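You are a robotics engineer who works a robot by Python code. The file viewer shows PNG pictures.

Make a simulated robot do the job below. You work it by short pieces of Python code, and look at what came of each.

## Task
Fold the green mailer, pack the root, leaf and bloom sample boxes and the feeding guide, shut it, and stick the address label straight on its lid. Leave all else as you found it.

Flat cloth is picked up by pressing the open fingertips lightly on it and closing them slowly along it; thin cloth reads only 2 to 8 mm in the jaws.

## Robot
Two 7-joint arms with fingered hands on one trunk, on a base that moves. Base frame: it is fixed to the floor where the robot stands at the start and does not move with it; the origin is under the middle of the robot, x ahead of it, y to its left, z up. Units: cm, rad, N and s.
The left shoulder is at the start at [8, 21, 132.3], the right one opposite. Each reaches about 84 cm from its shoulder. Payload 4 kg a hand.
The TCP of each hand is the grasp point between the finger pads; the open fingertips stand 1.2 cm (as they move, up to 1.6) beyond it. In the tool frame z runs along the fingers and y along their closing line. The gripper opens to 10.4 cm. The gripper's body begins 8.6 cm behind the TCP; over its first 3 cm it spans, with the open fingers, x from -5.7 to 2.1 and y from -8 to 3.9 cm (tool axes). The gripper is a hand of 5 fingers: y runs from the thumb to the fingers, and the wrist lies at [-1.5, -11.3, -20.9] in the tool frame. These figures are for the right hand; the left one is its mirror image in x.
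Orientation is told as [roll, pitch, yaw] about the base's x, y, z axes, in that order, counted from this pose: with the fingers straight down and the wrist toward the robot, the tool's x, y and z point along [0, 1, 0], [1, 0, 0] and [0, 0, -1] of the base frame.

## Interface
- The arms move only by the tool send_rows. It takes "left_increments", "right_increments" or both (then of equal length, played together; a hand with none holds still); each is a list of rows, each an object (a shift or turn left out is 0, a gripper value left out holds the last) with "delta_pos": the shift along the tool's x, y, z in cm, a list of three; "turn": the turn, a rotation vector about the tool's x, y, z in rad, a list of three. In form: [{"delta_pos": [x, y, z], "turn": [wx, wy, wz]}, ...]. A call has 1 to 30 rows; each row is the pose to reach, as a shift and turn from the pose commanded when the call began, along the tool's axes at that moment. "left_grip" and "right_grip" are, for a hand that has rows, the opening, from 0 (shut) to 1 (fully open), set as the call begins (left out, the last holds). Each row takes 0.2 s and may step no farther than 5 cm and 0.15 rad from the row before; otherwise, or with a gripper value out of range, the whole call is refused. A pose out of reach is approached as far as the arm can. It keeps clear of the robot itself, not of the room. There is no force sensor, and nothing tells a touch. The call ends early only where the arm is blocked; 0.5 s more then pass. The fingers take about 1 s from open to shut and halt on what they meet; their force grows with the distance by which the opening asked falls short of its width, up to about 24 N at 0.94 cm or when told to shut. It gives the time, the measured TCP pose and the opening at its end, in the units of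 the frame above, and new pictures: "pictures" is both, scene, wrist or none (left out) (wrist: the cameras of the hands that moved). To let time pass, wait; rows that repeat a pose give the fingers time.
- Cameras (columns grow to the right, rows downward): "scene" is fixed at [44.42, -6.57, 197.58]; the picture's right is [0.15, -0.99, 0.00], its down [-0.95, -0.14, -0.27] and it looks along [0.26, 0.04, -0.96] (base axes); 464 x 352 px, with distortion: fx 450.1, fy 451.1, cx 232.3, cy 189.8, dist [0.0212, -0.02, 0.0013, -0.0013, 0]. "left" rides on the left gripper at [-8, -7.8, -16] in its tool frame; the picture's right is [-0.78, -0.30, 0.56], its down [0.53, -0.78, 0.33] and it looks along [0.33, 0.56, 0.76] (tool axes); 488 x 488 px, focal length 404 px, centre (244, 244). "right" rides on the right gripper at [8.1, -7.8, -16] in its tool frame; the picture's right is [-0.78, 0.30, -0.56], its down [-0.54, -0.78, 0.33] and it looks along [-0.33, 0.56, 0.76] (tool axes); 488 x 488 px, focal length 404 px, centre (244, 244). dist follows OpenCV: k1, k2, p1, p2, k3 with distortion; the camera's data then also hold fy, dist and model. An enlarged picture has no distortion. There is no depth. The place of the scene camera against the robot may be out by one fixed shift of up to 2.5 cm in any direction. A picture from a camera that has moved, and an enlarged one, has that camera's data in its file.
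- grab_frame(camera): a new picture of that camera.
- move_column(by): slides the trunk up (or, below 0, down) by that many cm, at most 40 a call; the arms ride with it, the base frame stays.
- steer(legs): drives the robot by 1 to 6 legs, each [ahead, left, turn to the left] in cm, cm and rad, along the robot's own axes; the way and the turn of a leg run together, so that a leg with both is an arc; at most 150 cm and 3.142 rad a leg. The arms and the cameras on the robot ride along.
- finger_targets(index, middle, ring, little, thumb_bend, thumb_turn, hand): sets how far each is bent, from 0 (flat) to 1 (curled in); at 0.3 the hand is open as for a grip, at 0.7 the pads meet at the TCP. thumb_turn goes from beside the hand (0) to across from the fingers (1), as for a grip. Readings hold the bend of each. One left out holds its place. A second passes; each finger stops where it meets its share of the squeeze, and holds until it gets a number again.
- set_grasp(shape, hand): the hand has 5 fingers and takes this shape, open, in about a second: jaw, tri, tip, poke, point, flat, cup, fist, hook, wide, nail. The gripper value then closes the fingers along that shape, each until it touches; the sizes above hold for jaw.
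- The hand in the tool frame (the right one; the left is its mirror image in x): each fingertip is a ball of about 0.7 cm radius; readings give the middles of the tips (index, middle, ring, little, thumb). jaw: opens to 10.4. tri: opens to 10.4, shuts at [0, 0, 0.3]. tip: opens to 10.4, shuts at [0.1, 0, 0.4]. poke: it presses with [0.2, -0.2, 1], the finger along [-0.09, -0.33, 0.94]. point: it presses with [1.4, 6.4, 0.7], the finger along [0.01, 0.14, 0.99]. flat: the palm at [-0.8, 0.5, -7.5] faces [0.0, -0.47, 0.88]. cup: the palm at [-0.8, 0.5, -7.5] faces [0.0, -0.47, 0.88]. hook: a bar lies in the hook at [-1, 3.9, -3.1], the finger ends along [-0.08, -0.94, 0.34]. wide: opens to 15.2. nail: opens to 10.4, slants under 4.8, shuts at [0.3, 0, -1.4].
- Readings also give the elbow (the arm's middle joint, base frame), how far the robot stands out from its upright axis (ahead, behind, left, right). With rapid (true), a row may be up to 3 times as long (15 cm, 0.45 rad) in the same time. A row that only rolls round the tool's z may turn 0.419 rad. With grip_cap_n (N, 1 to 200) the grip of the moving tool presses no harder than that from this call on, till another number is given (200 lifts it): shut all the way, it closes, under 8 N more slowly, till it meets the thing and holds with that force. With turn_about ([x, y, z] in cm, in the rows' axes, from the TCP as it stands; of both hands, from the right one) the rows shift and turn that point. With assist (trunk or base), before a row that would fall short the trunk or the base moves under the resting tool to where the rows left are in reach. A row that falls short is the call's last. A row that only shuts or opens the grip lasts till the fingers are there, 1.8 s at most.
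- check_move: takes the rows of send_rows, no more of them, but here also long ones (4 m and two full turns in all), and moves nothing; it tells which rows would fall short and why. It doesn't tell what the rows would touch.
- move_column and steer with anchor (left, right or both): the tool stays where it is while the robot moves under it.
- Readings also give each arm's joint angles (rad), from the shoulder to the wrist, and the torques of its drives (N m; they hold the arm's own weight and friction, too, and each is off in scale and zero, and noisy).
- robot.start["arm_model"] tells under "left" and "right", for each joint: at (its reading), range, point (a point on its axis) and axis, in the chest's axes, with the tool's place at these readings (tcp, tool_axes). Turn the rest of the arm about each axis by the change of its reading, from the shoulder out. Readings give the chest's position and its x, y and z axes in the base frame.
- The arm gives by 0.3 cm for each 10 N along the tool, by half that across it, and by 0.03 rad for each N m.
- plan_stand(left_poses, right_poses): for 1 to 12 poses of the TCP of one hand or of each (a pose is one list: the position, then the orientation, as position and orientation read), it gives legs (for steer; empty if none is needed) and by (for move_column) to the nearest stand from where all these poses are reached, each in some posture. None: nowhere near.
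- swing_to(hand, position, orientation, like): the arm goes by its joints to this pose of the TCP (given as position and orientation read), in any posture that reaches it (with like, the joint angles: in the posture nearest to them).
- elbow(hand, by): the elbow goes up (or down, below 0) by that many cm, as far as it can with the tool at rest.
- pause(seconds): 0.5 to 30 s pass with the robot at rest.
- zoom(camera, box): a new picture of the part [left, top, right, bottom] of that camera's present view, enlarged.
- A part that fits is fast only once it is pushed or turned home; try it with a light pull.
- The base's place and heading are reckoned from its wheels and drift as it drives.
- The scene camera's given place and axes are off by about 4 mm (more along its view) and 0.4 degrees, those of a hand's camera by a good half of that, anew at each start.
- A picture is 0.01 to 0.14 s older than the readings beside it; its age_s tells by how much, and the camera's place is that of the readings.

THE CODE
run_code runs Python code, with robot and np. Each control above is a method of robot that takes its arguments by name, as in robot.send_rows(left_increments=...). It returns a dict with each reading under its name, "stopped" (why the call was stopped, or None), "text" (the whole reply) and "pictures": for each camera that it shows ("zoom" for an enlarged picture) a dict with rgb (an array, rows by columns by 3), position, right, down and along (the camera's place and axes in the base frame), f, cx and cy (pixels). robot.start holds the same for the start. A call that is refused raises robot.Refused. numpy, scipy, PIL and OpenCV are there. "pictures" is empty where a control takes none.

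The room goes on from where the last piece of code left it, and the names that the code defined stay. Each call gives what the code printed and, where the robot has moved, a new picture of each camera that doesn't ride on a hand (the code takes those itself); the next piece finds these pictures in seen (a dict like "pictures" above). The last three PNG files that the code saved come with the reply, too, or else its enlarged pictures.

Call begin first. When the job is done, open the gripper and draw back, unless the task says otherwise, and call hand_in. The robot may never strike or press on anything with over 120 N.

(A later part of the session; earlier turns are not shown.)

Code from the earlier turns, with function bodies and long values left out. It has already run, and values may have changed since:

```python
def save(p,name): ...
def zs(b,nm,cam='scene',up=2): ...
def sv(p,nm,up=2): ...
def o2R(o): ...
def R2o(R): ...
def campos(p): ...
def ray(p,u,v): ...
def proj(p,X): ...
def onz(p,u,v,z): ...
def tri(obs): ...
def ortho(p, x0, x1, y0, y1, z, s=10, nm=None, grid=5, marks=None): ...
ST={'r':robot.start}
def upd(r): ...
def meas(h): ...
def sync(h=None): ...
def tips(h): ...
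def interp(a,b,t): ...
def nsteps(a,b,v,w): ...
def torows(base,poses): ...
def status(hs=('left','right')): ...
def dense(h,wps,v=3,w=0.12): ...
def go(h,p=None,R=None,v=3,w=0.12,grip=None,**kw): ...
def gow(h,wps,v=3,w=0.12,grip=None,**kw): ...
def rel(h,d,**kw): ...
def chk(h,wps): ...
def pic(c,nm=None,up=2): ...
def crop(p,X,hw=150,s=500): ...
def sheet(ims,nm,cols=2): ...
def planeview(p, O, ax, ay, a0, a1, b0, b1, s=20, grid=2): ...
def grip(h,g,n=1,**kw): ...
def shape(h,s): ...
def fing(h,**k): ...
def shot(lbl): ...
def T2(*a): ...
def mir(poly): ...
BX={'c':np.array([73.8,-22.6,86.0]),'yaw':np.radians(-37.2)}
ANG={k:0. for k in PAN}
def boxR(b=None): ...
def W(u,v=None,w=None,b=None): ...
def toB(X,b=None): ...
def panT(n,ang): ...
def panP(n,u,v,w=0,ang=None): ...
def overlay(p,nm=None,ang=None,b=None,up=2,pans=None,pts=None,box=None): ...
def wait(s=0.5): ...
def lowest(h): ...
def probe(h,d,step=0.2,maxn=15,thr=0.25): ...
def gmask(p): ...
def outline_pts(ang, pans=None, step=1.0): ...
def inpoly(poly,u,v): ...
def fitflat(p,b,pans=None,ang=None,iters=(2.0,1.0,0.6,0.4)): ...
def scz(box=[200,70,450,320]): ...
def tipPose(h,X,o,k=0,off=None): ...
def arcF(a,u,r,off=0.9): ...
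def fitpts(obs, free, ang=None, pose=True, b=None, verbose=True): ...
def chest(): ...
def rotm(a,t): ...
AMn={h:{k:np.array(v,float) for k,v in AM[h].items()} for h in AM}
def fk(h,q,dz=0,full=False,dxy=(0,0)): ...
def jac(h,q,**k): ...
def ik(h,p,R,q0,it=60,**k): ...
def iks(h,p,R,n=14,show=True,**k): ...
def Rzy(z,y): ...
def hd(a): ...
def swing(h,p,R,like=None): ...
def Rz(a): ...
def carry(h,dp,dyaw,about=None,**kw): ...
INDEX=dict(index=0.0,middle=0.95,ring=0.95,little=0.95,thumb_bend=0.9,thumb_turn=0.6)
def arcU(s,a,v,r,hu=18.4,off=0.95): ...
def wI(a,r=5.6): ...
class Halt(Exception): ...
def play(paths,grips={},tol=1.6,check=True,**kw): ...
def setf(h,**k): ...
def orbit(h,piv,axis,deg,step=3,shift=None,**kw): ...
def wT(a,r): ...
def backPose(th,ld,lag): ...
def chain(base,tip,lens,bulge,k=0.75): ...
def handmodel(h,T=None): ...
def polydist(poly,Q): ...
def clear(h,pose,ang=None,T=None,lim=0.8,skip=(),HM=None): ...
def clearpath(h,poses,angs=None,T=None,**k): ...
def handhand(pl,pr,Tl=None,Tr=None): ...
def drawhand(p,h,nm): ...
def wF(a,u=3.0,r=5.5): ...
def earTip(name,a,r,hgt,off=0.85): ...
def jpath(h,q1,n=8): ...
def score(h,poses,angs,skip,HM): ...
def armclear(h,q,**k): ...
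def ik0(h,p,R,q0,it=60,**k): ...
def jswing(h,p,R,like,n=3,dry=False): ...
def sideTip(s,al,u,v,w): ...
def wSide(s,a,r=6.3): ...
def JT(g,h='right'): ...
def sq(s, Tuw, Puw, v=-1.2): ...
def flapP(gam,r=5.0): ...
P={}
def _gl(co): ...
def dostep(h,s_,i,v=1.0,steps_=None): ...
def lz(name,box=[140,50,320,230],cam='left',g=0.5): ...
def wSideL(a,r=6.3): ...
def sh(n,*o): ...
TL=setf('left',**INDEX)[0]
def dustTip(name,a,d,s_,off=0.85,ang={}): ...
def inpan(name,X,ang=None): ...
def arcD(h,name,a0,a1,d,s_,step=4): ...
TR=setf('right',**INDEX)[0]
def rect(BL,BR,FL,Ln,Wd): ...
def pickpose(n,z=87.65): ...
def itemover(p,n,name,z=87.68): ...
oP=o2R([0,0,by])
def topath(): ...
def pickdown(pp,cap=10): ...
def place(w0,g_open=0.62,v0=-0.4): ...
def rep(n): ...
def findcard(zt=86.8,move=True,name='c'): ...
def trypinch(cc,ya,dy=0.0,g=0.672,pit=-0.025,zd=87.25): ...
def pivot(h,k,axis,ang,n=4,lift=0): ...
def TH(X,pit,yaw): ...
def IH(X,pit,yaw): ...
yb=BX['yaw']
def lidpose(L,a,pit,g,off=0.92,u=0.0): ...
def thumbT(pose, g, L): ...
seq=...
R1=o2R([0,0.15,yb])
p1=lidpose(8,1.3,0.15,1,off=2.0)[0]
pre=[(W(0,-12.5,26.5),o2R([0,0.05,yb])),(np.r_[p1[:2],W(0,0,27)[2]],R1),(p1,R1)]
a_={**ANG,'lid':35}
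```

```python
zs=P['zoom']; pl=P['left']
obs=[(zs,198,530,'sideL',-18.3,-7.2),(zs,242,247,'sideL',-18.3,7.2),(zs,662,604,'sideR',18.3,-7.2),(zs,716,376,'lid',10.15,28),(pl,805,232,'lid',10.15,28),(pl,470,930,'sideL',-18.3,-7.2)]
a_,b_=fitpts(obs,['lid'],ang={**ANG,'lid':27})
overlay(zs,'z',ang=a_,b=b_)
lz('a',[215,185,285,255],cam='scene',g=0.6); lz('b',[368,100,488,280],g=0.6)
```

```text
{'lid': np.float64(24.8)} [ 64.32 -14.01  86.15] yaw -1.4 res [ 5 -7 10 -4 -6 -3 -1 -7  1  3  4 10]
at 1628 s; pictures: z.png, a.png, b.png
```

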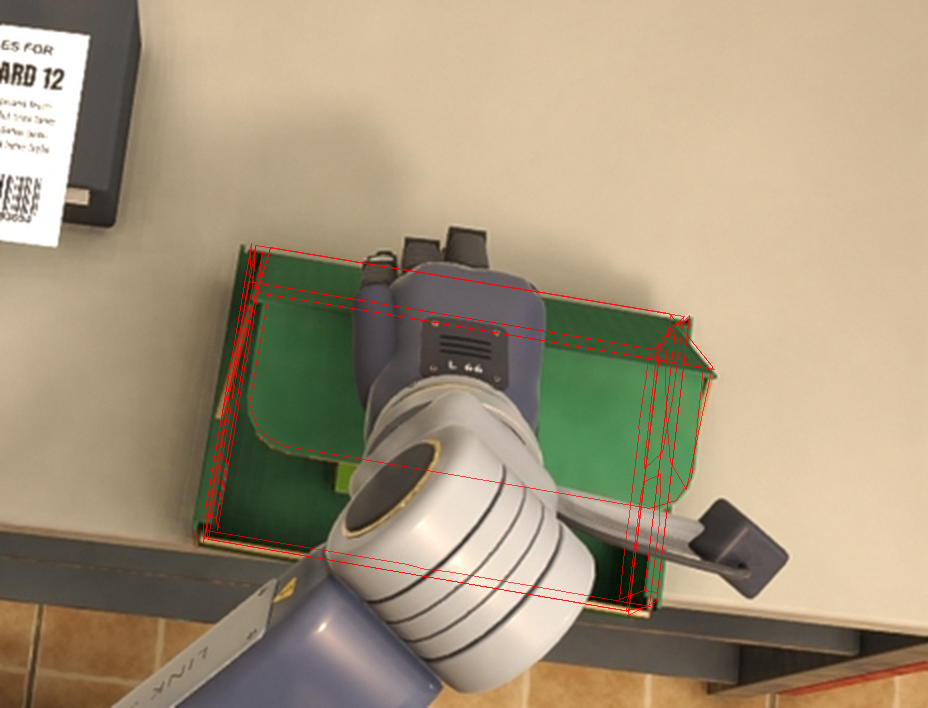

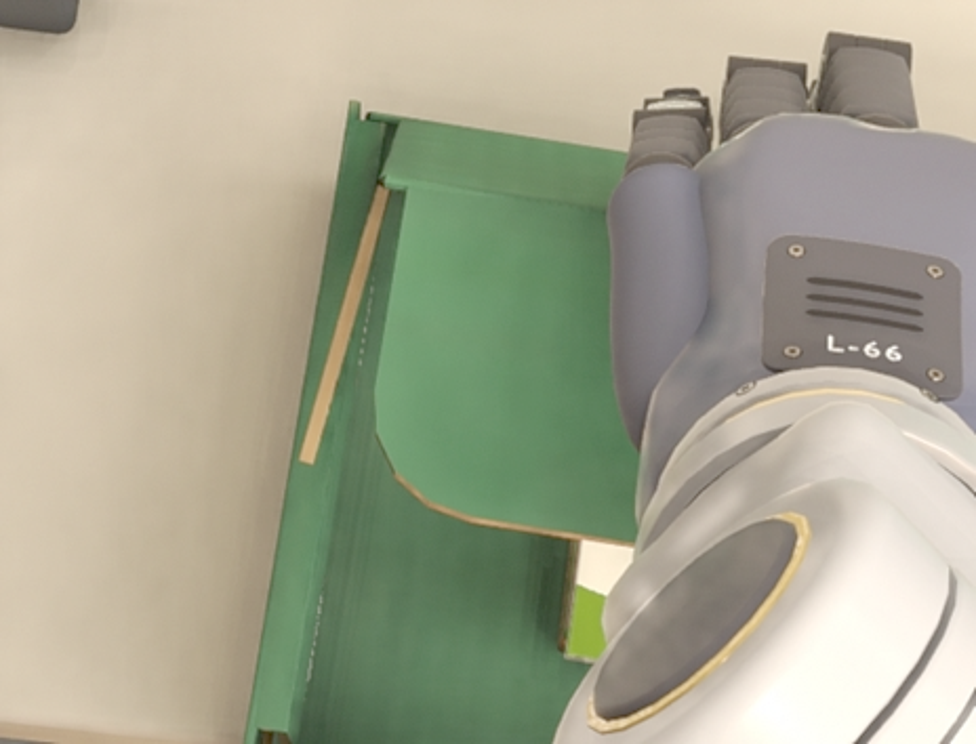

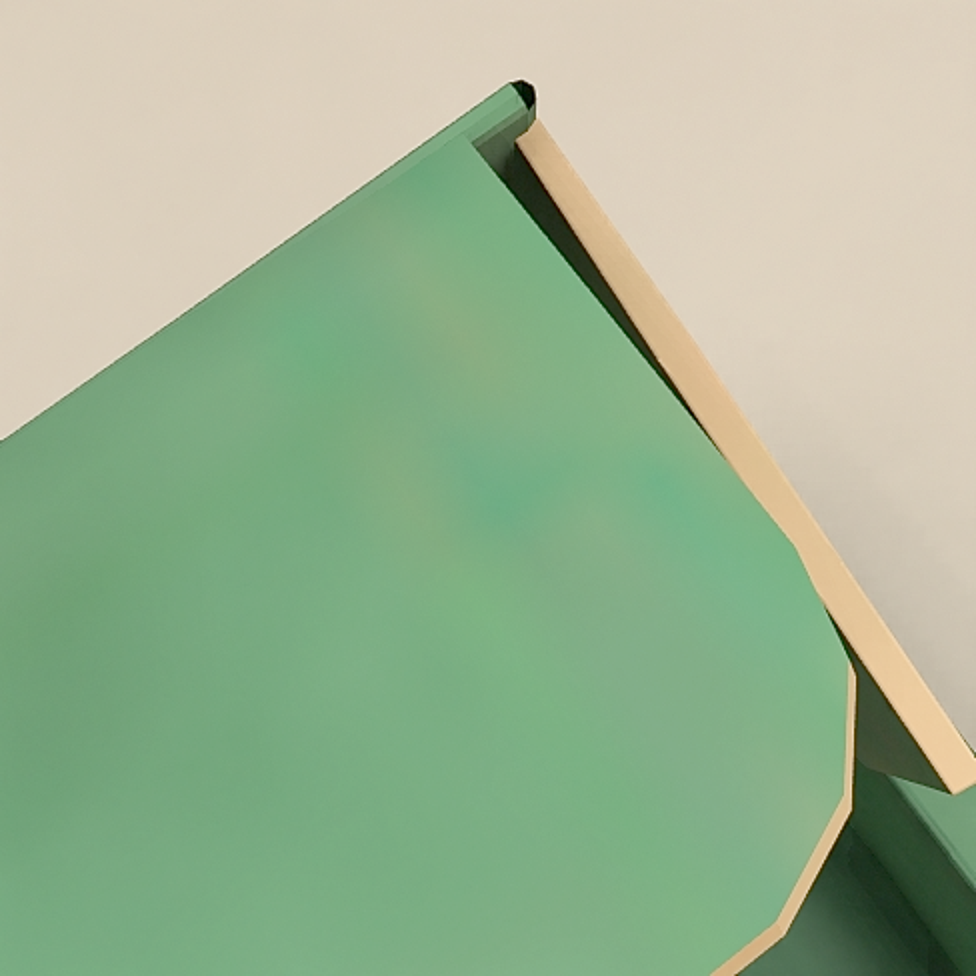

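```python
BX.update(b_); ANG['lid']=24.8; yb=BX['yaw']
q=inpan('lid',tips('left')[0]); print('index in lid',q)
a0=28-q[1]
gow('left',[lidpose(18,a0-0.4,0.12,1),lidpose(8,a0-0.8,0.15,1,off=1.3)],v=0.6); ANG['lid']=9
rel('left',[0.5,0,7],v=1.5); wait(0.5); overlay(pic('left',''),'a')
print(INDEX,TR)
Tr=np.array([TR,[-0.9,-0.35,-4.7],[-2.5,-0.7,-5.5],[-3.7,-0.8,-6.2],[0,-3,-3]])
Xs=np.array([76.0,-15.0,89.8]); qr=np.array(ST['r']['right_joint angles'])
bt={'c':np.array([68.0,-14.0,86.15]),'yaw':yb}; old=dict(BX); BX.update(bt)
for yw in [0.9,1.2,1.57]:
  for pit in [0.3,0.0,-0.3]:
    for rl in [0,0.3,-0.3]:
        R=Rz(yw)@o2R([rl,pit,0]); ps=tipPose('right',Xs,R,off=TR); qq,e,m=ik0('right',ps[0],R,qr)
        c=clear('right',ps,{**ANG,'lid':9},T=Tr,lim=1.5,skip=(('index3','back'),))
        print(yw,pit,rl,'ik %.1f m %.2f'%(e,m),armclear('right',qq),c,np.round(qq,1))
BX.update(old)
```

```text
'earBR'): -1.1, ('middle1', 'earBR'): 1.1, ('middle2', 'earBR'): -0.2, ('middle3', 'earBR'): -0.7, ('ring1', 'earBR'): 1.3, ('ring2', 'earBR'): 0.2, ('ring3', 'earBR'): 0.2, ('little2', 'earBR'): 1.3, ('little3', 'earBR'): 1.4, ('thumb3', 'earBR'): 0.9, ('palm', 'sideR'): -1.4, ('middle1', 'sideR'): 1.3, ('middle2', 'sideR'): 0.1, ('middle3', 'sideR'): -0.6, ('ring1', 'sideR'): 1.3, ('ring2', 'sideR'): -0.1, ('ring3', 'sideR'): -0.1, ('little2', 'sideR'): 1.1, ('little3', 'sideR'): 1.1, ('thumb3', 'sideR'): 0.6, ('index1', 'spineR'): 1.4, ('palm', 'spineR'): -1.4, ('middle1', 'spineR'): 0.9, ('index1', 'innerR'): 1.2, ('palm', 'innerR'): -1.4, ('middle1', 'innerR'): 0.7, ('middle2', 'innerR'): -0.6, ('middle3', 'innerR'): -0.6, ('ring1', 'innerR'): 1.4, ('ring2', 'innerR'): 0.8, ('ring3', 'innerR'): 0.9, ('thumb3', 'innerR'): 1.4, ('index1', 'dustR'): 1.3, ('palm', 'dustR'): -1.0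, ('middle1', 'dustR'): 0.6, ('ring1', 'dustR'): 1.2, ('middle1', 'table'): 0.9, ('middle2', 'table'): 0.6, ('middle3', 'table'): 0.6, ('ring1', 'table'): 1.1, ('ring2', 'table'): 1.1, ('ring3', 'table'): 1.3, ('thumb1', 'table'): 1.0, ('thumb2', 'table'): -0.8, ('thumb3', 'table'): -0.8} [ 0.2  0.6  0.8  0.8  0.4 -1.7 -2. ]
1.2 -0.3 0.3 ik 23.2 m 0.00 {'shelf1': 0.5} {('middle1', 'base'): 0.4, ('middle2', 'base'): -0.1, ('middle3', 'base'): -0.1, ('ring1', 'base'): 1.2, ('ring2', 'base'): 0.7, ('ring3', 'base'): 0.7, ('thumb3', 'base'): 0.6, ('index1', 'back'): -1.0, ('index2', 'back'): -0.4, ('palm', 'back'): -1.1, ('middle1', 'back'): -0.3, ('middle2', 'back'): -0.8, ('middle3', 'back'): -0.7, ('ring1', 'back'): 0.9, ('ring2', 'back'): 0.4, ('ring3', 'back'): 0.4, ('index1', 'lid'): 0.0, ('index2', 'lid'): 1.0, ('palm', 'lid'): -0.7, ('middle1', 'lid'): 1.2, ('index1', 'earBR'): 1.4, ('palm', 'earBR'): -1.4, ('middle2', 'earBR'): -0.0, ('middle3', 'earBR'): -0.7, ('ring2', 'earBR'): 0.4, ('ring3', 'earBR'): 0.4, ('thumb3', 'earBR'): 0.8, ('palm', 'sideR'): -1.3, ('middle2', 'sideR'): 0.2, ('middle3', 'sideR'): -0.6, ('ring2', 'sideR'): 0.1, ('ring3', 'sideR'): 0.1, ('thumb3', 'sideR'): 0.6, ('index1', 'spineR'): 1.2, ('palm', 'spineR'): -0.9, ('index1', 'innerR'): 0.8, ('palm', 'innerR'): -1.4, ('middle1', 'innerR'): 1.4, ('middle2', 'innerR'): -0.4, ('middle3', 'innerR'): -0.4, ('ring2', 'innerR'): 1.0, ('ring3', 'innerR'): 1.1, ('thumb3', 'innerR'): 1.3, ('index1', 'dustR'): 1.0, ('palm', 'dustR'): -0.7, ('middle1', 'table'): 0.4, ('middle2', 'table'): 0.0, ('middle3', 'table'): 0.0, ('ring1', 'table'): 0.0, ('ring2', 'table'): 0.0, ('ring3', 'table'): 0.2, ('little1', 'table'): 0.5, ('little2', 'table'): 0.5, ('little3', 'table'): 0.8, ('thumb1', 'table'): 0.6, ('thumb2',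 'table'): -0.9, ('thumb3', 'table'): -0.8} [-1.9 -0.8  1.7  0.6  2.  -1.4 -1.7]
1.2 -0.3 -0.3 ik 0.0 m 0.47 {} {('middle1', 'base'): 1.4, ('middle2', 'base'): 1.0, ('middle3', 'base'): 1.0, ('thumb3', 'base'): 0.9, ('index1', 'back'): 0.1, ('index2', 'back'): -0.7, ('middle1', 'back'): -0.9, ('middle2', 'back'): -0.8, ('middle3', 'back'): -0.2, ('palm', 'back'): -0.9, ('ring1', 'back'): -0.7, ('ring2', 'back'): -0.4, ('ring3', 'back'): 0.0, ('little1', 'back'): 0.5, ('little2', 'back'): 0.5, ('little3', 'back'): 0.8, ('index1', 'lid'): 1.1, ('index2', 'lid'): 1.1, ('middle1', 'lid'): 0.3, ('palm', 'lid'): -1.3, ('ring1', 'lid'): -0.8, ('little1', 'lid'): 0.7, ('palm', 'earBR'): -1.0, ('middle2', 'earBR'): -0.2, ('middle3', 'earBR'): -0.7, ('ring1', 'earBR'): 0.4, ('ring2', 'earBR'): -0.4, ('ring3', 'earBR'): -0.1, ('little1', 'earBR'): 0.6, ('little2', 'earBR'): 0.5, ('little3', 'earBR'): 0.8, ('thumb1', 'earBR'): 1.4, ('thumb3', 'earBR'): 0.9, ('palm', 'sideR'): -1.3, ('middle2', 'sideR'): -0.0, ('middle3', 'sideR'): -0.5, ('ring1', 'sideR'): 0.6, ('ring2', 'sideR'): -0.6, ('ring3', 'sideR'): -0.3, ('little1', 'sideR'): 0.5, ('little2', 'sideR'): 0.3, ('little3', 'sideR'): 0.5, ('thumb1', 'sideR'): 1.1, ('thumb3', 'sideR'): 0.6, ('palm', 'spineR'): -1.5, ('middle1', 'spineR'): 1.1, ('ring1', 'spineR'): 0.1, ('little1', 'spineR'): 0.9, ('thumb1', 'spineR'): 1.4, ('palm', 'innerR'): -1.5, ('middle1', 'innerR'): 1.0, ('middle2', 'innerR'): -0.8, ('middle3', 'innerR'): -0.8, ('ring1', 'innerR'): 0.1, ('ring2', 'innerR'): 0.3, ('ring3', 'innerR'): 0.6, ('little1', 'innerR'): 1.0, ('little2', 'innerR'): 1.2, ('little3', 'innerR'): 1.4, ('thumb3', 'innerR'): 1.4, ('palm', 'dustR'): -1.3, ('middle1', 'dustR'): 0.9, ('ring1', 'dustR'): -0.3, ('little1', 'dustR'): 0.7, ('middle2',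 'table'): 1.2, ('middle3', 'table'): 1.2, ('thumb1', 'table'): 1.1, ('thumb2', 'table'): -0.8, ('thumb3', 'table'): -0.8} [-0.   0.4  0.9  1.1  0.6 -1.5 -2.2]
1.57 0.3 0 ik 25.7 m 0.00 {} {('index1', 'back'): 0.0, ('index2', 'back'): 0.0, ('index1', 'lid'): 0.0, ('index2', 'lid'): 0.0, ('index3', 'lid'): 1.5, ('palm', 'lid'): 0.3, ('thumb1', 'lid'): 1.5, ('palm', 'dustR'): 1.4} [-1.9 -1.   1.6  1.1  1.4 -1.3 -1.3]
1.57 0.3 0.3 ik 33.1 m 0.00 {} {('index1', 'back'): 0.9, ('index2', 'back'): 0.4, ('index1', 'lid'): 0.9, ('index2', 'lid'): 0.9} [-1.9 -1.   1.6  0.9  1.5 -1.5 -1.2]
1.57 0.3 -0.3 ik 0.0 m 0.38 {} {('index1', 'back'): -0.8, ('index2', 'back'): -0.8, ('index1', 'lid'): -0.9, ('index2', 'lid'): -0.7, ('index3', 'lid'): 1.4, ('palm', 'lid'): -1.3, ('middle1', 'lid'): 1.0, ('thumb1', 'lid'): -0.2, ('wrist', 'lid'): -0.2, ('wrist', 'tuck'): 0.3, ('palm', 'dustR'): -1.0, ('thumb1', 'dustR'): -0.2, ('wrist', 'dustR'): -0.2} [-0.1  0.6  0.6  1.2  0.1 -1.6 -2.1]
1.57 0.0 0 ik 25.2 m 0.00 {} {('index1', 'back'): 0.1, ('index2', 'back'): 0.1, ('palm', 'back'): 0.9, ('index1', 'lid'): 0.1, ('index2', 'lid'): 0.3, ('palm', 'lid'): 0.1, ('palm', 'dustR'): 0.5} [-1.9 -1.   1.7  0.9  1.7 -1.3 -1.7]
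1.57 0.0 0.3 ik 33.6 m 0.00 {} {('index1', 'back'): 0.9, ('index2', 'back'): 0.4, ('index1', 'lid'): 1.1, ('index2', 'lid'): 1.1} [-1.9 -1.   1.7  0.7  1.7 -1.5 -1.6]
1.57 0.0 -0.3 ik 0.0 m 0.36 {} {('index1', 'back'): -0.9, ('index2', 'back'): -0.8, ('palm', 'back'): 0.4, ('middle1', 'back'): 1.0, ('index1', 'lid'): -0.9, ('index2', 'lid'): -0.1, ('palm', 'lid'): -1.5, ('middle1', 'lid'): 0.8, ('palm', 'spineR'): 1.3, ('palm', 'innerR'): 1.3, ('palm', 'dustR'): -1.4} [ 0.1  0.6  0.6  1.   0.3 -1.6 -2.3]
1.57 -0.3 0 ik 29.6 m 0.00 {'shelf1': 2.1} {('index1', 'back'): 0.1, ('index2', 'back'): 0.1, ('palm', 'back'): -0.1, ('index1', 'lid'): 0.4, ('index2', 'lid'): 1.0, ('palm', 'lid'): -0.1, ('palm', 'earBR'): 0.1, ('palm', 'sideR'): 0.0, ('palm', 'spineR'): 0.4, ('index1', 'innerR'): 1.5, ('palm', 'innerR'): 0.4, ('index1', 'dustR'): 1.3, ('palm', 'dustR'): 0.1, ('middle1', 'table'): 0.9, ('middle2', 'table'): 0.6, ('middle3', 'table'): 0.6, ('ring1', 'table'): 1.1, ('ring2', 'table'): 1.1, ('ring3', 'table'): 1.3, ('thumb1', 'table'): 1.0, ('thumb2', 'table'): -0.8, ('thumb3', 'table'): -0.8} [-1.9 -0.9  1.8  0.6  2.  -1.4 -2.1]
1.57 -0.3 0.3 ik 38.3 m 0.00 {'shelf1': 0.7} {('index1', 'back'): 0.9, ('index2', 'back'): 0.4, ('palm', 'back'): 1.5, ('middle1', 'table'): 0.4, ('middle2', 'table'): 0.0, ('middle3', 'table'): 0.0, ('ring1', 'table'): 0.0, ('ring2', 'table'): 0.0, ('ring3', 'table'): 0.2, ('little1', 'table'): 0.5, ('little2', 'table'): 0.5, ('little3', 'table'): 0.8, ('thumb1', 'table'): 0.6, ('thumb2', 'table'): -0.9, ('thumb3', 'table'): -0.8} [-1.9 -0.9  1.8  0.4  1.9 -1.6 -1.9]
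1.57 -0.3 -0.3 ik 0.0 m 0.38 {} {('index1', 'back'): -1.0, ('index2', 'back'): -0.7, ('palm', 'back'): -1.1, ('middle1', 'back'): 0.6, ('index1', 'lid'): -0.1, ('index2', 'lid'): 0.9, ('palm', 'lid'): -0.9, ('middle1', 'lid'): 0.6, ('index1', 'earBR'): 1.4, ('palm', 'earBR'): -1.4, ('palm', 'sideR'): -1.3, ('index1', 'spineR'): 1.2, ('palm', 'spineR'): -1.2, ('index1', 'innerR'): 0.9, ('palm', 'innerR'): -1.4, ('index1', 'dustR'): 1.0, ('palm', 'dustR'): -0.9, ('middle1', 'dustR'): 1.3, ('middle2', 'table'): 1.2, ('middle3', 'table'): 1.2, ('thumb1', 'table'): 1.1, ('thumb2', 'table'): -0.8, ('thumb3', 'table'): -0.8} [ 0.3  0.7  0.7  0.5  0.4 -1.6 -2.4]
at 1635 s; pictures: scene, a.png
```

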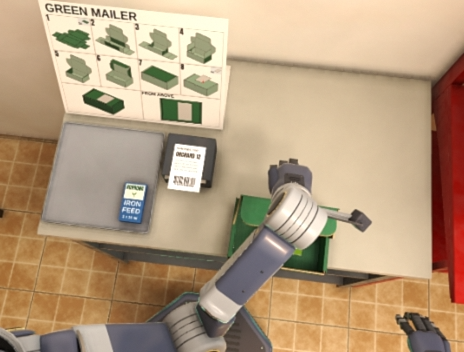

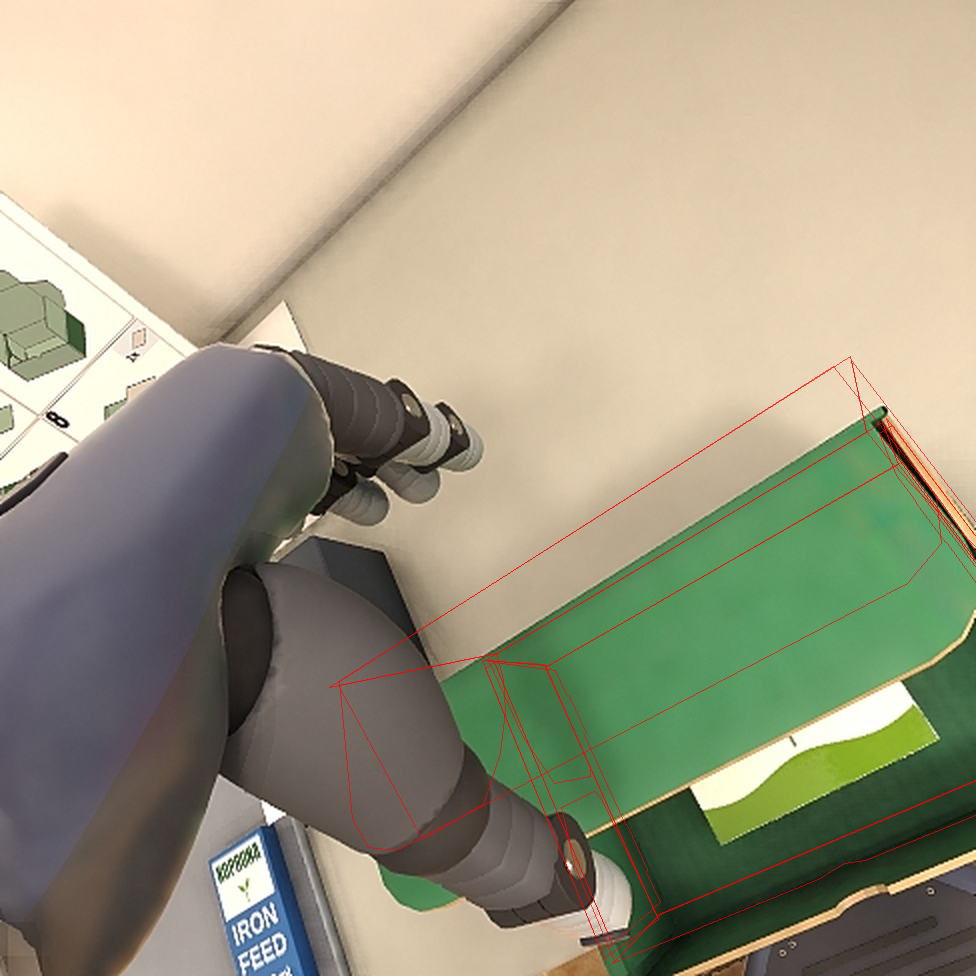

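```python
gow('left',[(W(0,-13,28),o2R([0,0,yb])),(W(-12,-15,22),o2R([0,-0.1,-0.1]))],v=2.5); wait(0.5)
pl=pic('left',''); ANG['lid']=18; overlay(pl,'a'); zs=scz([190,140,380,290]); overlay(zs,'z')
```

```text
Traceback (most recent call last):
  File "code235", line 1, in <module>
    gow('left',[(W(0,-13,28),o2R([0,0,yb])),(W(-12,-15,22),o2R([0,-0.1,-0.1]))],v=2.5); wait(0.5)
    ~~~^^^^^^^^^^^^^^^^^^^^^^^^^^^^^^^^^^^^^^^^^^^^^^^^^^^^^^^^^^^^^^^^^^^^^^^^^^^^^^^
  File "code6", line 57, in gow
    return play({h:dense(h,wps,v,w)},{h:grip},**kw)
  File "code53", line 12, in play
    if 'every row is in reach' not in t or 'would fall short' in t: raise Halt('CHECK: '+t[:500])
                                                                    ^^^^^^^^^^^^^^^^^^^^^^^^^^^^^
Halt: CHECK: left hand would fall short: row 6, 7 (row 6: the arm would meet the other arm; short by 0.6 cm and 0.0 rad; another posture of the arm reaches the last pose; with assist the robot looks for a place from which the rows are in reach)
left fingertips at the last pose, as now bent (base frame): [[55.4, -2.8, 108.4], [55.6, -1.1, 108.3], [55.7, 0.5, 108.7], [55.5, 2.1, 110.6], [43.7, -1.0, 107.4]]
at 1637 s; pictures: scene
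```

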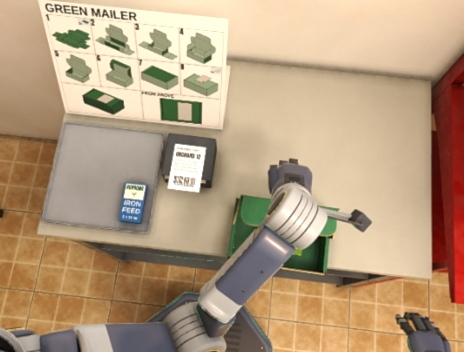

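```python
gow('left',[(W(-14,-4,27),o2R([0,0,-0.1])),(W(-16,-13,19),o2R([0,-0.15,-0.1]))],v=2.5); wait(0.5)
pl=pic('left',''); ANG['lid']=18; overlay(pl,'a'); zs=scz([190,140,380,290]); overlay(zs,'z')
```

```text
at 1645 s; pictures: scene, a.png, z.png
```

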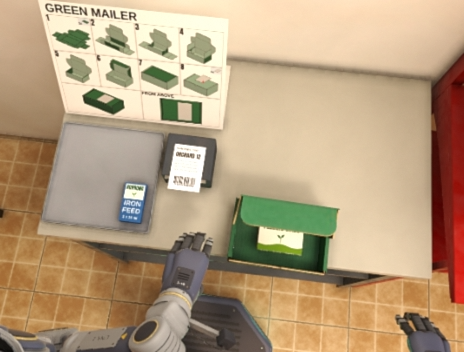

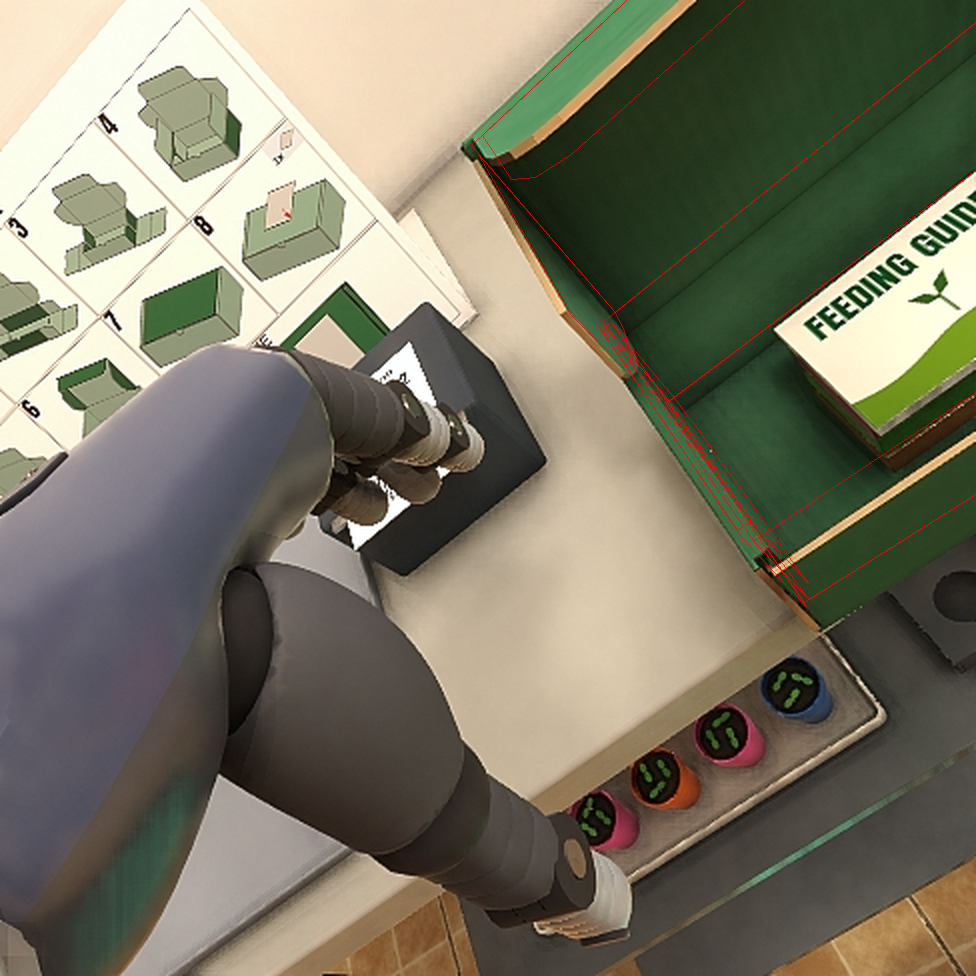

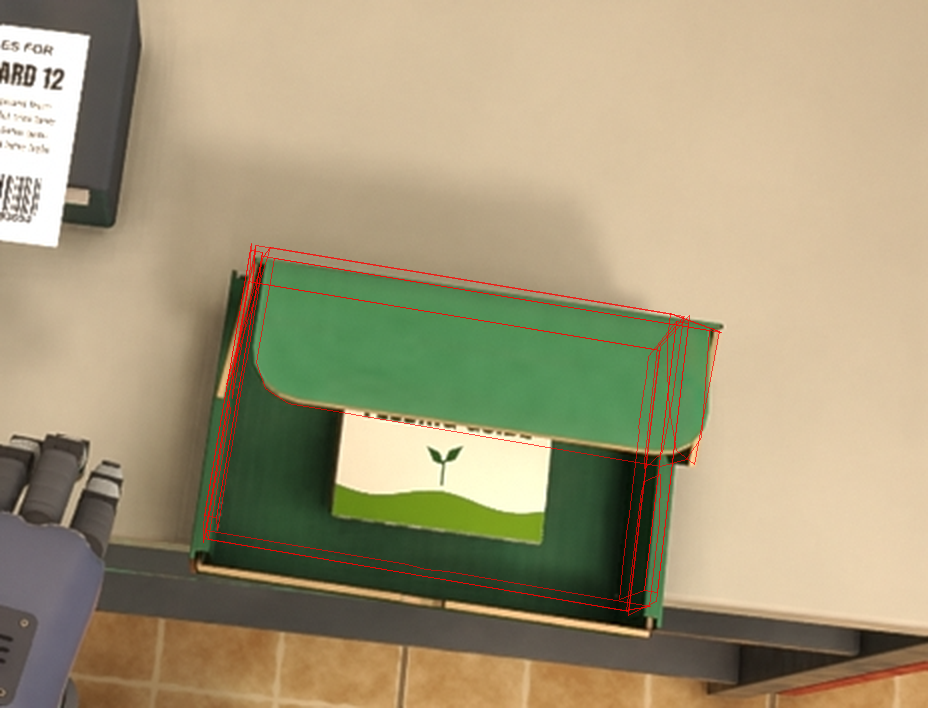

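```python
obs=[(zs,196,556,'sideL',-18.3,-7.2),(zs,235,272,'sideL',-18.3,7.2),(zs,659,626,'sideR',18.3,-7.2),(zs,722,326,'lid',10.15,28),(pl,466,146,'lid',-10.15,28),(pl,757,565,'sideL',-18.3,-7.2),(pl,818,628,'base',-11.13,-7.1),(pl,776,570,'front',-10.9,-14.1),(zs,650,633,'front',10.9,-14.1),(zs,199,568,'front',-10.9,-14.1),(zs,665,453,'tuck',8,34.6),(zs,297,402,'tuck',-8,34.6),(pl,538,140,'tuck',-8,34.6),(pl,563,312,'dustL',-16.3,25.4),(zs,221,396,'dustL',-16.3,25.4)]
a_,b_=fitpts(obs,['lid','tuck','front','dustL'],ang={**ANG,'lid':12}); ANG.update(a_); BX.update(b_); yb=BX['yaw']
print(setf('left',**INDEX))
Rp=o2R([0,0.05,-0.35])
pth=[tipPose('left',W(-6,-12,11),Rp,off=TL),tipPose('left',W(0,-9.5,3.8),Rp,off=TL)]
clearpath('left',dense('left',pth,1),lim=2); print(chk('left',pth+[tipPose('left',W(0,-3.5,3.8),Rp,off=TL)]))
```

```text
{'lid': np.float64(13.0), 'tuck': np.float64(62.8), 'front': np.float64(84.2), 'dustL': np.float64(83.4)} [ 63.13 -13.81  86.15] yaw -0.3 res [  2  -4   6  -3  -6  -5  -4   1  -4   1   5   2   5   3   0   6  -3  -1   2  -5  -3   3 -11  -3  10  -9  -1   0   1  -3]
[[-1.14  9.61 -2.51]
 [ 1.   -1.19 -4.88]
 [ 2.38 -1.45 -5.52]
 [ 3.05 -1.64 -3.86]
 [-2.38  2.62 -2.56]]
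  left clear: index3-front 1.1@24, index2-front 1.8@24
every row is in reach
left fingertips at the last pose, as now bent (base frame): [[59.7, -13.7, 90.0], [50.4, -8.0, 92.9], [50.7, -6.6, 93.5], [50.7, -5.8, 91.9], [52.7, -12.4, 90.3]]
at 1658 s; pictures: scene
```

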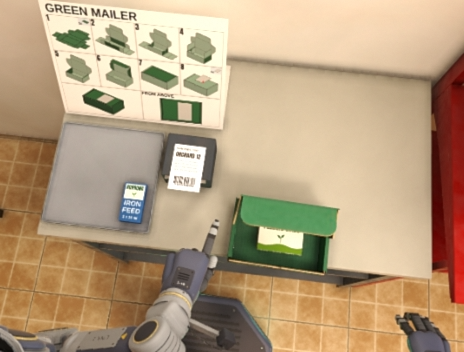

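```python
gow('left',pth,v=2); gow('left',[tipPose('left',W(0,-3.7,3.8),Rp,off=TL)],v=0.6); wait(0.5)
BX['c']=BX['c']+np.array([4.5,0,0])
rel('left',[-2,0,0],v=1); gow('left',[tipPose('left',W(-14,-13,12),Rp,off=TL)],v=2.5); wait(0.5)
pl=pic('left',''); overlay(pl,'a'); zs=scz([190,140,380,290]); overlay(zs,'z')
```

```text
at 1671 s; pictures: scene, a.png, z.png
```

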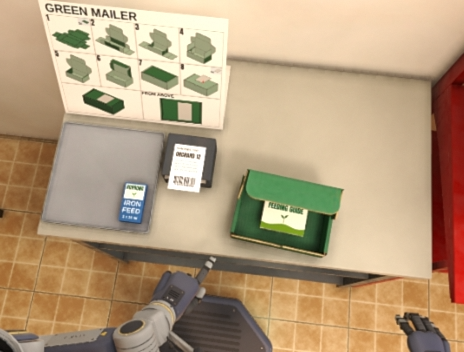

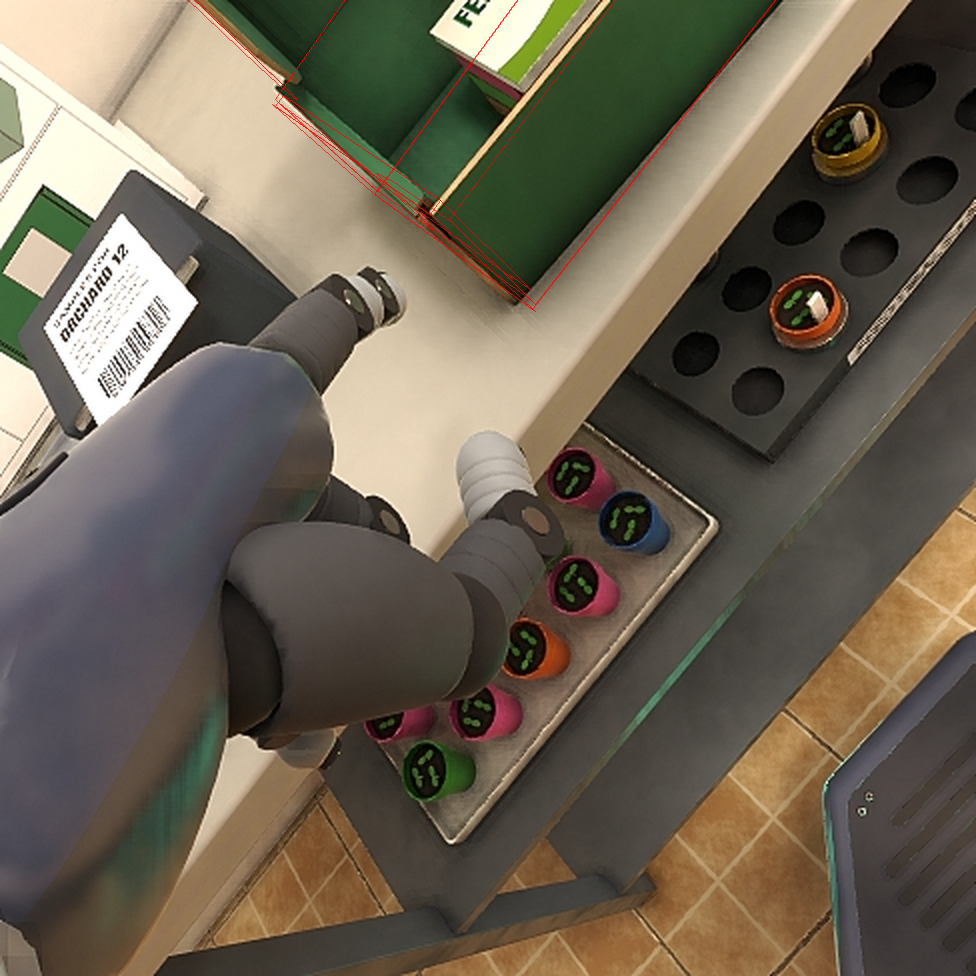

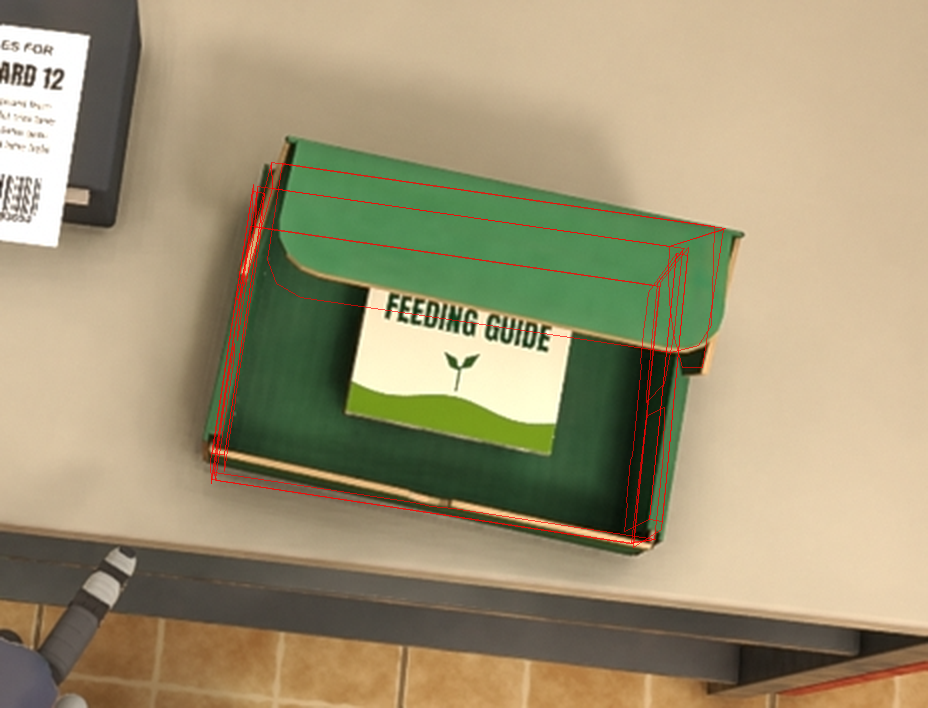

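```python
obs=[(zs,207,437,'sideL',-18.3,-7.2),(zs,267,166,'sideL',-18.3,7.2),(zs,662,535,'sideR',18.3,-7.2),(zs,743,233,'lid',10.15,28),(zs,287,137,'lid',-10.15,28),(pl,416,212,'sideL',-18.3,-7.2),(pl,520,303,'base',-11.13,-7.1),(pl,433,212,'front',-10.9,-14.1),(zs,655,545,'front',10.9,-14.1),(zs,210,449,'front',-10.9,-14.1),(zs,683,351,'tuck',8,34.6),(zs,322,279,'tuck',-8,34.6),(zs,704,373,'dustR',16.3,25.4)]
a_,b_=fitpts(obs,['lid','tuck','front']); ANG.update(a_); BX.update(b_); yb=BX['yaw']
Tr=np.array(ST['r']['left_fingertips'])*[-1,1,1]; HMr=handmodel('right',Tr); qr=np.array(ST['r']['right_joint angles'])
res=[]
for u in [0,4]:
  for yw in [0.7,1.0,1.3,1.6]:
    for pit in [0.6,0.3,0.0]:
      for rl in [0,0.3,0.6]:
        R=Rz(yw+yb)@o2R([rl,pit,0]); ps=tipPose('right',W(u,8.05,4.0),R,off=TR)
        c=clear('right',ps,{**ANG,'lid':12},HM=HMr,lim=3,skip=(('index3','back'),('index3','base')))
        cm=min(c.values()) if c else 3
        if cm<0.35: continue
        for dxy in [(0,0),(0,-10),(-3,-16),(0,-16)]:
          for dz in [0,5]:
            best=max((m-5*(e>0.2),tuple(np.round(qq,1))) for qq,e,m in [ik0('right',ps[0],R,q0,dxy=dxy,dz=dz) for q0 in (qr,[-0.1,-0.5,0.6,1.2,0.1,-1.2,-1.5])])
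            if best[0]>0.15: res.append((u,yw,pit,rl,cm,dxy,dz,round(best[0],2),[float(x) for x in best[1]]))
res.sort(key=lambda r:-r[7]); print(len(res))
for r in res[:14]: print(r)
for r in [r for r in res if r[5]==(0,0)][:6]: print(r)
print(AMn['right']['range'].T)
```

```text
{'lid': np.float64(12.4), 'tuck': np.float64(62.2), 'front': np.float64(84.2)} [ 67.99 -14.16  86.15] yaw -3.9 res [  6   2   6   1  -4   0  -3   0   2   3   3  -3  -2  -2  -1   0  -3   0   5   2  -5   0 -12  -5   5  -1]
0
[[-1.87 -1.15 -2.57  0.03 -2.86 -2.01 -3.  ]
 [ 1.87  2.16  2.57  2.57  2.86  2.01  3.  ]]
at 1671 s; pictures: none, as the robot has not moved
```

```python
rng=np.random.default_rng(0); cand=[]
for i in range(2500):
    o=[rng.uniform(-1.2,1.2),rng.uniform(-0.8,0.9),rng.uniform(-0.2,1.8)]; u=rng.choice([0,4,7])
    R=o2R(o); ps=tipPose('right',W(u,8.05,4.0),R,off=TR)
    c=clear('right',ps,{**ANG,'lid':12},HM=HMr,lim=1.0,skip=(('index3','back'),('index2','back'),('index3','earBR')))
    c2=clear('right',ps,{**ANG,'lid':12},HM=HMr,lim=0.12) if not c or min(c.values())>0.6 else {1:0}
    if not c2: cand.append((u,o,ps))
print(len(cand)); res=[]
for u,o,ps in cand[:150]:
    for dxy,dz in [((0,0),0),((0,-14),0),((-3,-16),5)]:
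        qq,e,m=ik0('right',ps[0],ps[1],[-0.1,-0.5,0.8,1.3,0.3,-1.2,-1.2],dxy=dxy,dz=dz)
        if e<0.2 and m>0.2: res.append((int(u),np.round(o,2).tolist(),dxy,dz,round(m,2),np.round(qq,1).tolist(),armclear('right',qq,dxy=dxy,dz=dz)))
res.sort(key=lambda r:-r[4]); print(len(res))
for key in [(0,0),(0,-14),(-3,-16)]:
    for u in [0,4,7]:
        for r in [r for r in res if r[2]==key and r[0]==u][:2]: print(r)
```

```text
0
0
at 1671 s; pictures: none, as the robot has not moved
```

```python
print(ANG['back'],panP('back',0,11,0))
for o in [(0.6,0.3,1.3),(0.3,0.6,1.0),(0,0.6,0.5),(-0.8,0,0.3)]:
    ps=tipPose('right',W(4,8.05,4.0),o2R(o),off=TR); print(o,clear('right',ps,{**ANG,'lid':12},HM=HMr,lim=1.0))
cand=[]
for i in range(2500):
    o=[rng.uniform(-1.2,1.2),rng.uniform(-0.8,0.9),rng.uniform(-0.2,1.8)]; u=rng.choice([0,4,7])
    R=o2R(o); ps=tipPose('right',W(u,8.05,4.0),R,off=TR)
    c=clear('right',ps,{**ANG,'lid':12},HM=HMr,lim=1.0)
    ok=all(d>=(0.05 if k[0]=='index3' else 0.3 if k[0]=='index2' else 0.7) for k,d in c.items())
    if ok: cand.append((u,o,ps))
print(len(cand))
```

```text
89 [0.   7.07 4.  ]
(0.6, 0.3, 1.3) {('index1', 'back'): 0.9, ('index2', 'back'): 0.3, ('index3', 'back'): 0.0, ('middle1', 'back'): 0.6, ('middle2', 'back'): 0.6, ('thumb2', 'back'): 0.9, ('thumb3', 'back'): 0.6, ('index1', 'lid'): 0.9, ('index2', 'lid'): 0.9, ('thumb3', 'lid'): 0.7, ('middle1', 'earBR'): 0.6, ('middle2', 'earBR'): 0.6, ('thumb2', 'earBR'): 0.1, ('thumb3', 'earBR'): -0.5, ('middle1', 'sideR'): 0.4, ('middle2', 'sideR'): 0.4, ('thumb2', 'sideR'): -0.2, ('thumb3', 'sideR'): -0.8, ('thumb2', 'spineR'): -0.2, ('thumb3', 'spineR'): -0.7, ('thumb2', 'innerR'): 0.5, ('thumb3', 'innerR'): -0.6, ('thumb2', 'dustR'): 0.7, ('thumb3', 'dustR'): -0.3}
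(0.3, 0.6, 1.0) {('index1', 'back'): 0.1, ('index2', 'back'): 0.0, ('index3', 'back'): 0.0, ('middle1', 'back'): -0.0, ('middle2', 'back'): -0.0, ('ring1', 'back'): 0.7, ('ring2', 'back'): 0.7, ('index1', 'lid'): 0.1, ('index2', 'lid'): 0.1, ('palm', 'lid'): 0.6, ('middle1', 'lid'): -0.6, ('middle2', 'lid'): -0.2, ('thumb1', 'lid'): -0.0, ('middle1', 'earBR'): 0.2, ('middle2', 'earBR'): 0.2, ('ring1', 'earBR'): 0.9, ('ring2', 'earBR'): 0.9, ('middle1', 'sideR'): -0.1, ('middle2', 'sideR'): -0.1, ('ring1', 'sideR'): 0.6, ('ring2', 'sideR'): 0.6, ('middle1', 'spineR'): -0.2, ('middle2', 'spineR'): -0.2, ('ring1', 'spineR'): 0.8, ('ring2', 'spineR'): 0.8, ('middle1', 'innerR'): -0.1, ('middle2', 'innerR'): -0.1, ('middle1', 'dustR'): -0.6, ('middle2', 'dustR'): -0.4, ('thumb1', 'dustR'): -0.2, ('thumb2', 'dustR'): -0.9, ('thumb3', 'dustR'): -0.2}
(0, 0.6, 0.5) {('index1', 'back'): -0.4, ('index2', 'back'): -0.8, ('index3', 'back'): -0.3, ('index1', 'lid'): -0.9, ('index2', 'lid'): -0.9, ('palm', 'lid'): -1.7, ('middle1', 'lid'): -0.8, ('ring1', 'lid'): -0.9, ('little1', 'lid'): -0.0, ('little2', 'lid'): 0.5, ('wrist', 'lid'): -1.8, ('palm', 'tuck'): -0.3, ('wrist', 'tuck'): -2.2, ('cam', 'tuck'): 0.7, ('middle1', 'spineR'): 0.9, ('middle2', 'spineR'): 0.9, ('ring1', 'spineR'): 1.0, ('ring2', 'spineR'): 1.0, ('middle1', 'innerR'): 0.9, ('middle2', 'innerR'): 0.9, ('palm', 'dustR'): -1.7, ('middle1', 'dustR'): 0.3, ('middle2', 'dustR'): -0.6, ('middle3', 'dustR'): -0.6, ('ring1', 'dustR'): -0.9, ('ring2', 'dustR'): -0.7, ('ring3', 'dustR'): -0.2, ('little1', 'dustR'): -0.1, ('little2', 'dustR'): 0.1, ('little3', 'dustR'): 0.6, ('thumb1', 'dustR'): 0.5, ('wrist', 'dustR'): -1.2}
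(-0.8, 0, 0.3) {('index2', 'back'): -0.5, ('index3', 'back'): -0.5, ('little2', 'sideR'): 0.6, ('little3', 'sideR'): 0.6, ('ring1', 'spineR'): 0.7, ('ring2', 'spineR'): 0.5, ('ring3', 'spineR'): 0.5, ('little2', 'spineR'): -0.1, ('little3', 'spineR'): -0.1, ('middle2', 'innerR'): 0.9, ('middle3', 'innerR'): 0.9, ('ring1', 'innerR'): 0.6, ('ring2', 'innerR'): 0.4, ('ring3', 'innerR'): 0.4, ('little2', 'innerR'): -0.1, ('little3', 'innerR'): -0.1, ('little1', 'dustR'): 1.0, ('little2', 'dustR'): 1.0}
1
at 1671 s; pictures: none, as the robot has not moved
```

```python
Tr=setf('right',index=0.1,middle=0.1,ring=0.1,little=0.1,thumb_bend=0.0,thumb_turn=0.0); print(np.round(Tr,1).tolist()); HMr=handmodel('right',Tr)
cand=[]
for u in [4,6.5,8.5]:
  for yw in [1.5,1.75,2.0,2.25,2.5]:      # heading of tool z
    for dn in [0.0,0.2,0.4,0.6]:          # swing down about the wall normal
      for lean in [0,0.15]:
        R=Rzy(hd(yw),hd(yw-np.pi/2)); R=Rz(yb)@rotm(np.array([0,1.,0]),lean)@rotm(np.array([1.,0,0]),-dn)@R
        Xt=Tr[:4]@R.T; k=int(np.argmin(Xt[:,0])) if lean==0 else int(np.argmin(Xt[:3,0]))
        ps=tipPose('right',W(u,8.05,5.6),R,off=Tr[0])
        c=clear('right',ps,{**ANG,'lid':12},HM=HMr,lim=1.0)
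        ok=all(d>=(-0.25 if k_[0][-1] in '23' and k_[1] in('back','earBR') and 'thumb' not in k_[0] else 0.25) for k_,d in c.items())
        if ok: cand.append((u,yw,dn,lean,ps))
print(len(cand)); res=[]
for u,yw,dn,lean,ps in cand:
    for dxy,dz in [((0,0),0),((0,-14),0),((0,-14),-6)]:
        qq,e,m=max((ik0('right',ps[0],ps[1],q0,dxy=dxy,dz=dz) for q0 in ([-0.1,-0.5,0.8,1.3,0.3,-1.2,-1.2],[0.3,-0.3,0.5,1.0,1.2,-1.2,0])),key=lambda r:r[2]-5*(r[1]>0.2))
        if e<0.2 and m>0.15: res.append((u,yw,dn,lean,dxy,dz,round(m,2),np.round(qq,1).tolist(),armclear('right',qq,dxy=dxy,dz=dz)))
res.sort(key=lambda r:-r[6]); print(len(res))
for key in [((0,0),0),((0,-14),0),((0,-14),-6)]:
    for u in [4,6.5,8.5]:
        for r in [r for r in res if r[4:6]==key and r[0]==u][:2]: print(r)
```

```text
[[0.9, 8.5, -1.3], [-1.2, 9.3, -0.7], [-3.0, 8.7, -1.4], [-5.0, 7.0, -3.0], [10.8, -4.4, -8.8]]
10
3
(4, 2.5, 0.4, 0, (0, -14), 0, np.float64(0.17), [0.3, 0.8, 0.1, 0.4, 0.9, -1.8, -0.5], {'shelf1': 4.9})
(6.5, 2.5, 0.4, 0, (0, -14), 0, np.float64(0.15), [0.3, 0.8, 0.1, 0.3, 0.9, -1.9, -0.6], {'shelf1': 3.1})
(8.5, 2.25, 0.6, 0, (0, -14), 0, np.float64(0.19), [0.3, 0.5, 0.1, 1.0, 0.9, -1.8, -0.3], {})
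at 1679 s; pictures: scene
```

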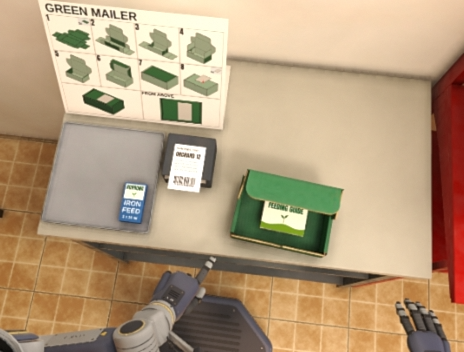

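```python
shape('right','point'); wait(1.0); Tr=np.array(ST['r']['right_fingertips']); print(np.round(Tr,1).tolist()); HMr=handmodel('right',Tr)
cand=[]; a40={**ANG,'lid':40,'tuck':75}
for i in range(2500):
    o=[rng.uniform(-0.9,0.6),rng.uniform(-0.4,0.9),rng.uniform(0.2,1.8)]; u=rng.choice([2,5,8])
    R=o2R(o); ps=tipPose('right',W(u,8.05,4.8),R,off=Tr[0])
    c=clear('right',ps,a40,HM=HMr,lim=1.0)
    if all(d>=(-0.15 if k[0] in('index3','index2') and k[1]!='dustR' else 0.6) for k,d in c.items()): cand.append((u,o,ps))
print(len(cand)); res=[]
for u,o,ps in cand[:200]:
    for dxy,dz in [((0,0),0),((0,-12),0)]:
        qq,e,m=ik0('right',ps[0],ps[1],[0.0,0.2,0.6,1.3,0.4,-1.4,-1.5],dxy=dxy,dz=dz)
        if e<0.2 and m>0.15: res.append((int(u),np.round(o,2).tolist(),dxy,dz,round(float(m),2),np.round(qq,1).tolist(),armclear('right',qq,dxy=dxy,dz=dz)))
res.sort(key=lambda r:-r[4]); print(len(res))
for key in [(0,0),(0,-12)]:
    for u in [2,5,8]:
        for r in [r for r in res if r[2]==key and r[0]==u][:3]: print(r)
```

```text
[[1.4, 6.3, 0.0], [-1.0, -0.7, -5.7], [-2.5, -1.0, -6.3], [-3.6, -1.1, -6.7], [1.8, 3.0, -2.6]]
370
233
(2, [0.4, 0.48, 1.69], (0, 0), 0, 0.26, [0.1, 1.1, 0.2, 0.3, -0.0, -1.7, -1.6], {})
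(2, [0.43, 0.34, 1.49], (0, 0), 0, 0.25, [0.1, 1.1, 0.3, 0.3, 0.1, -1.7, -1.5], {})
(2, [0.35, 0.26, 1.54], (0, 0), 0, 0.24, [0.1, 1.0, 0.3, 0.4, 0.1, -1.8, -1.6], {})
(5, [0.19, 0.11, 1.71], (0, 0), 0, 0.27, [0.2, 1.0, 0.3, 0.3, 0.1, -1.7, -2.0], {})
(5, [0.29, 0.09, 1.52], (0, 0), 0, 0.24, [0.3, 1.0, 0.3, 0.3, 0.2, -1.7, -1.8], {})
(5, [0.41, 0.48, 1.51], (0, 0), 0, 0.23, [0.1, 1.0, 0.2, 0.4, -0.0, -1.8, -1.5], {})
(8, [0.49, 0.64, 1.35], (0, 0), 0, 0.24, [0.2, 1.1, 0.2, 0.3, -0.1, -1.8, -1.3], {})
(8, [0.12, 0.1, 1.68], (0, 0), 0, 0.24, [0.3, 1.0, 0.3, 0.4, 0.2, -1.8, -2.0], {})
(8, [0.27, 0.28, 1.77], (0, 0), 0, 0.23, [0.2, 1.1, 0.2, 0.3, 0.0, -1.7, -1.9], {})
(2, [0.16, -0.07, 1.65], (0, -12), 0, 0.3, [-0.0, 0.9, 0.4, 0.5, 0.3, -1.7, -1.8], {})
(2, [0.44, 0.14, 1.47], (0, -12), 0, 0.29, [-0.0, 1.0, 0.4, 0.3, 0.2, -1.7, -1.4], {})
(2, [0.43, 0.34, 1.49], (0, -12), 0, 0.28, [-0.1, 1.0, 0.3, 0.4, 0.1, -1.7, -1.3], {})
(5, [0.3, 0.01, 1.59], (0, -12), 0, 0.29, [0.1, 1.0, 0.4, 0.3, 0.2, -1.7, -1.7], {})
(5, [0.3, 0.08, 1.63], (0, -12), 0, 0.29, [0.0, 1.0, 0.3, 0.4, 0.2, -1.7, -1.7], {})
(5, [0.26, 0.09, 1.7], (0, -12), 0, 0.28, [0.0, 1.0, 0.3, 0.4, 0.2, -1.7, -1.7], {})
(8, [0.17, -0.14, 1.63], (0, -12), 0, 0.27, [0.2, 0.9, 0.4, 0.4, 0.3, -1.7, -1.9], {})
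(8, [0.18, 0.02, 1.73], (0, -12), 0, 0.26, [0.1, 1.0, 0.3, 0.4, 0.2, -1.7, -1.9], {})
(8, [0.48, 0.15, 1.38], (0, -12), 0, 0.25, [0.1, 1.0, 0.4, 0.3, 0.2, -1.8, -1.4], {})
at 1682 s; pictures: scene
```

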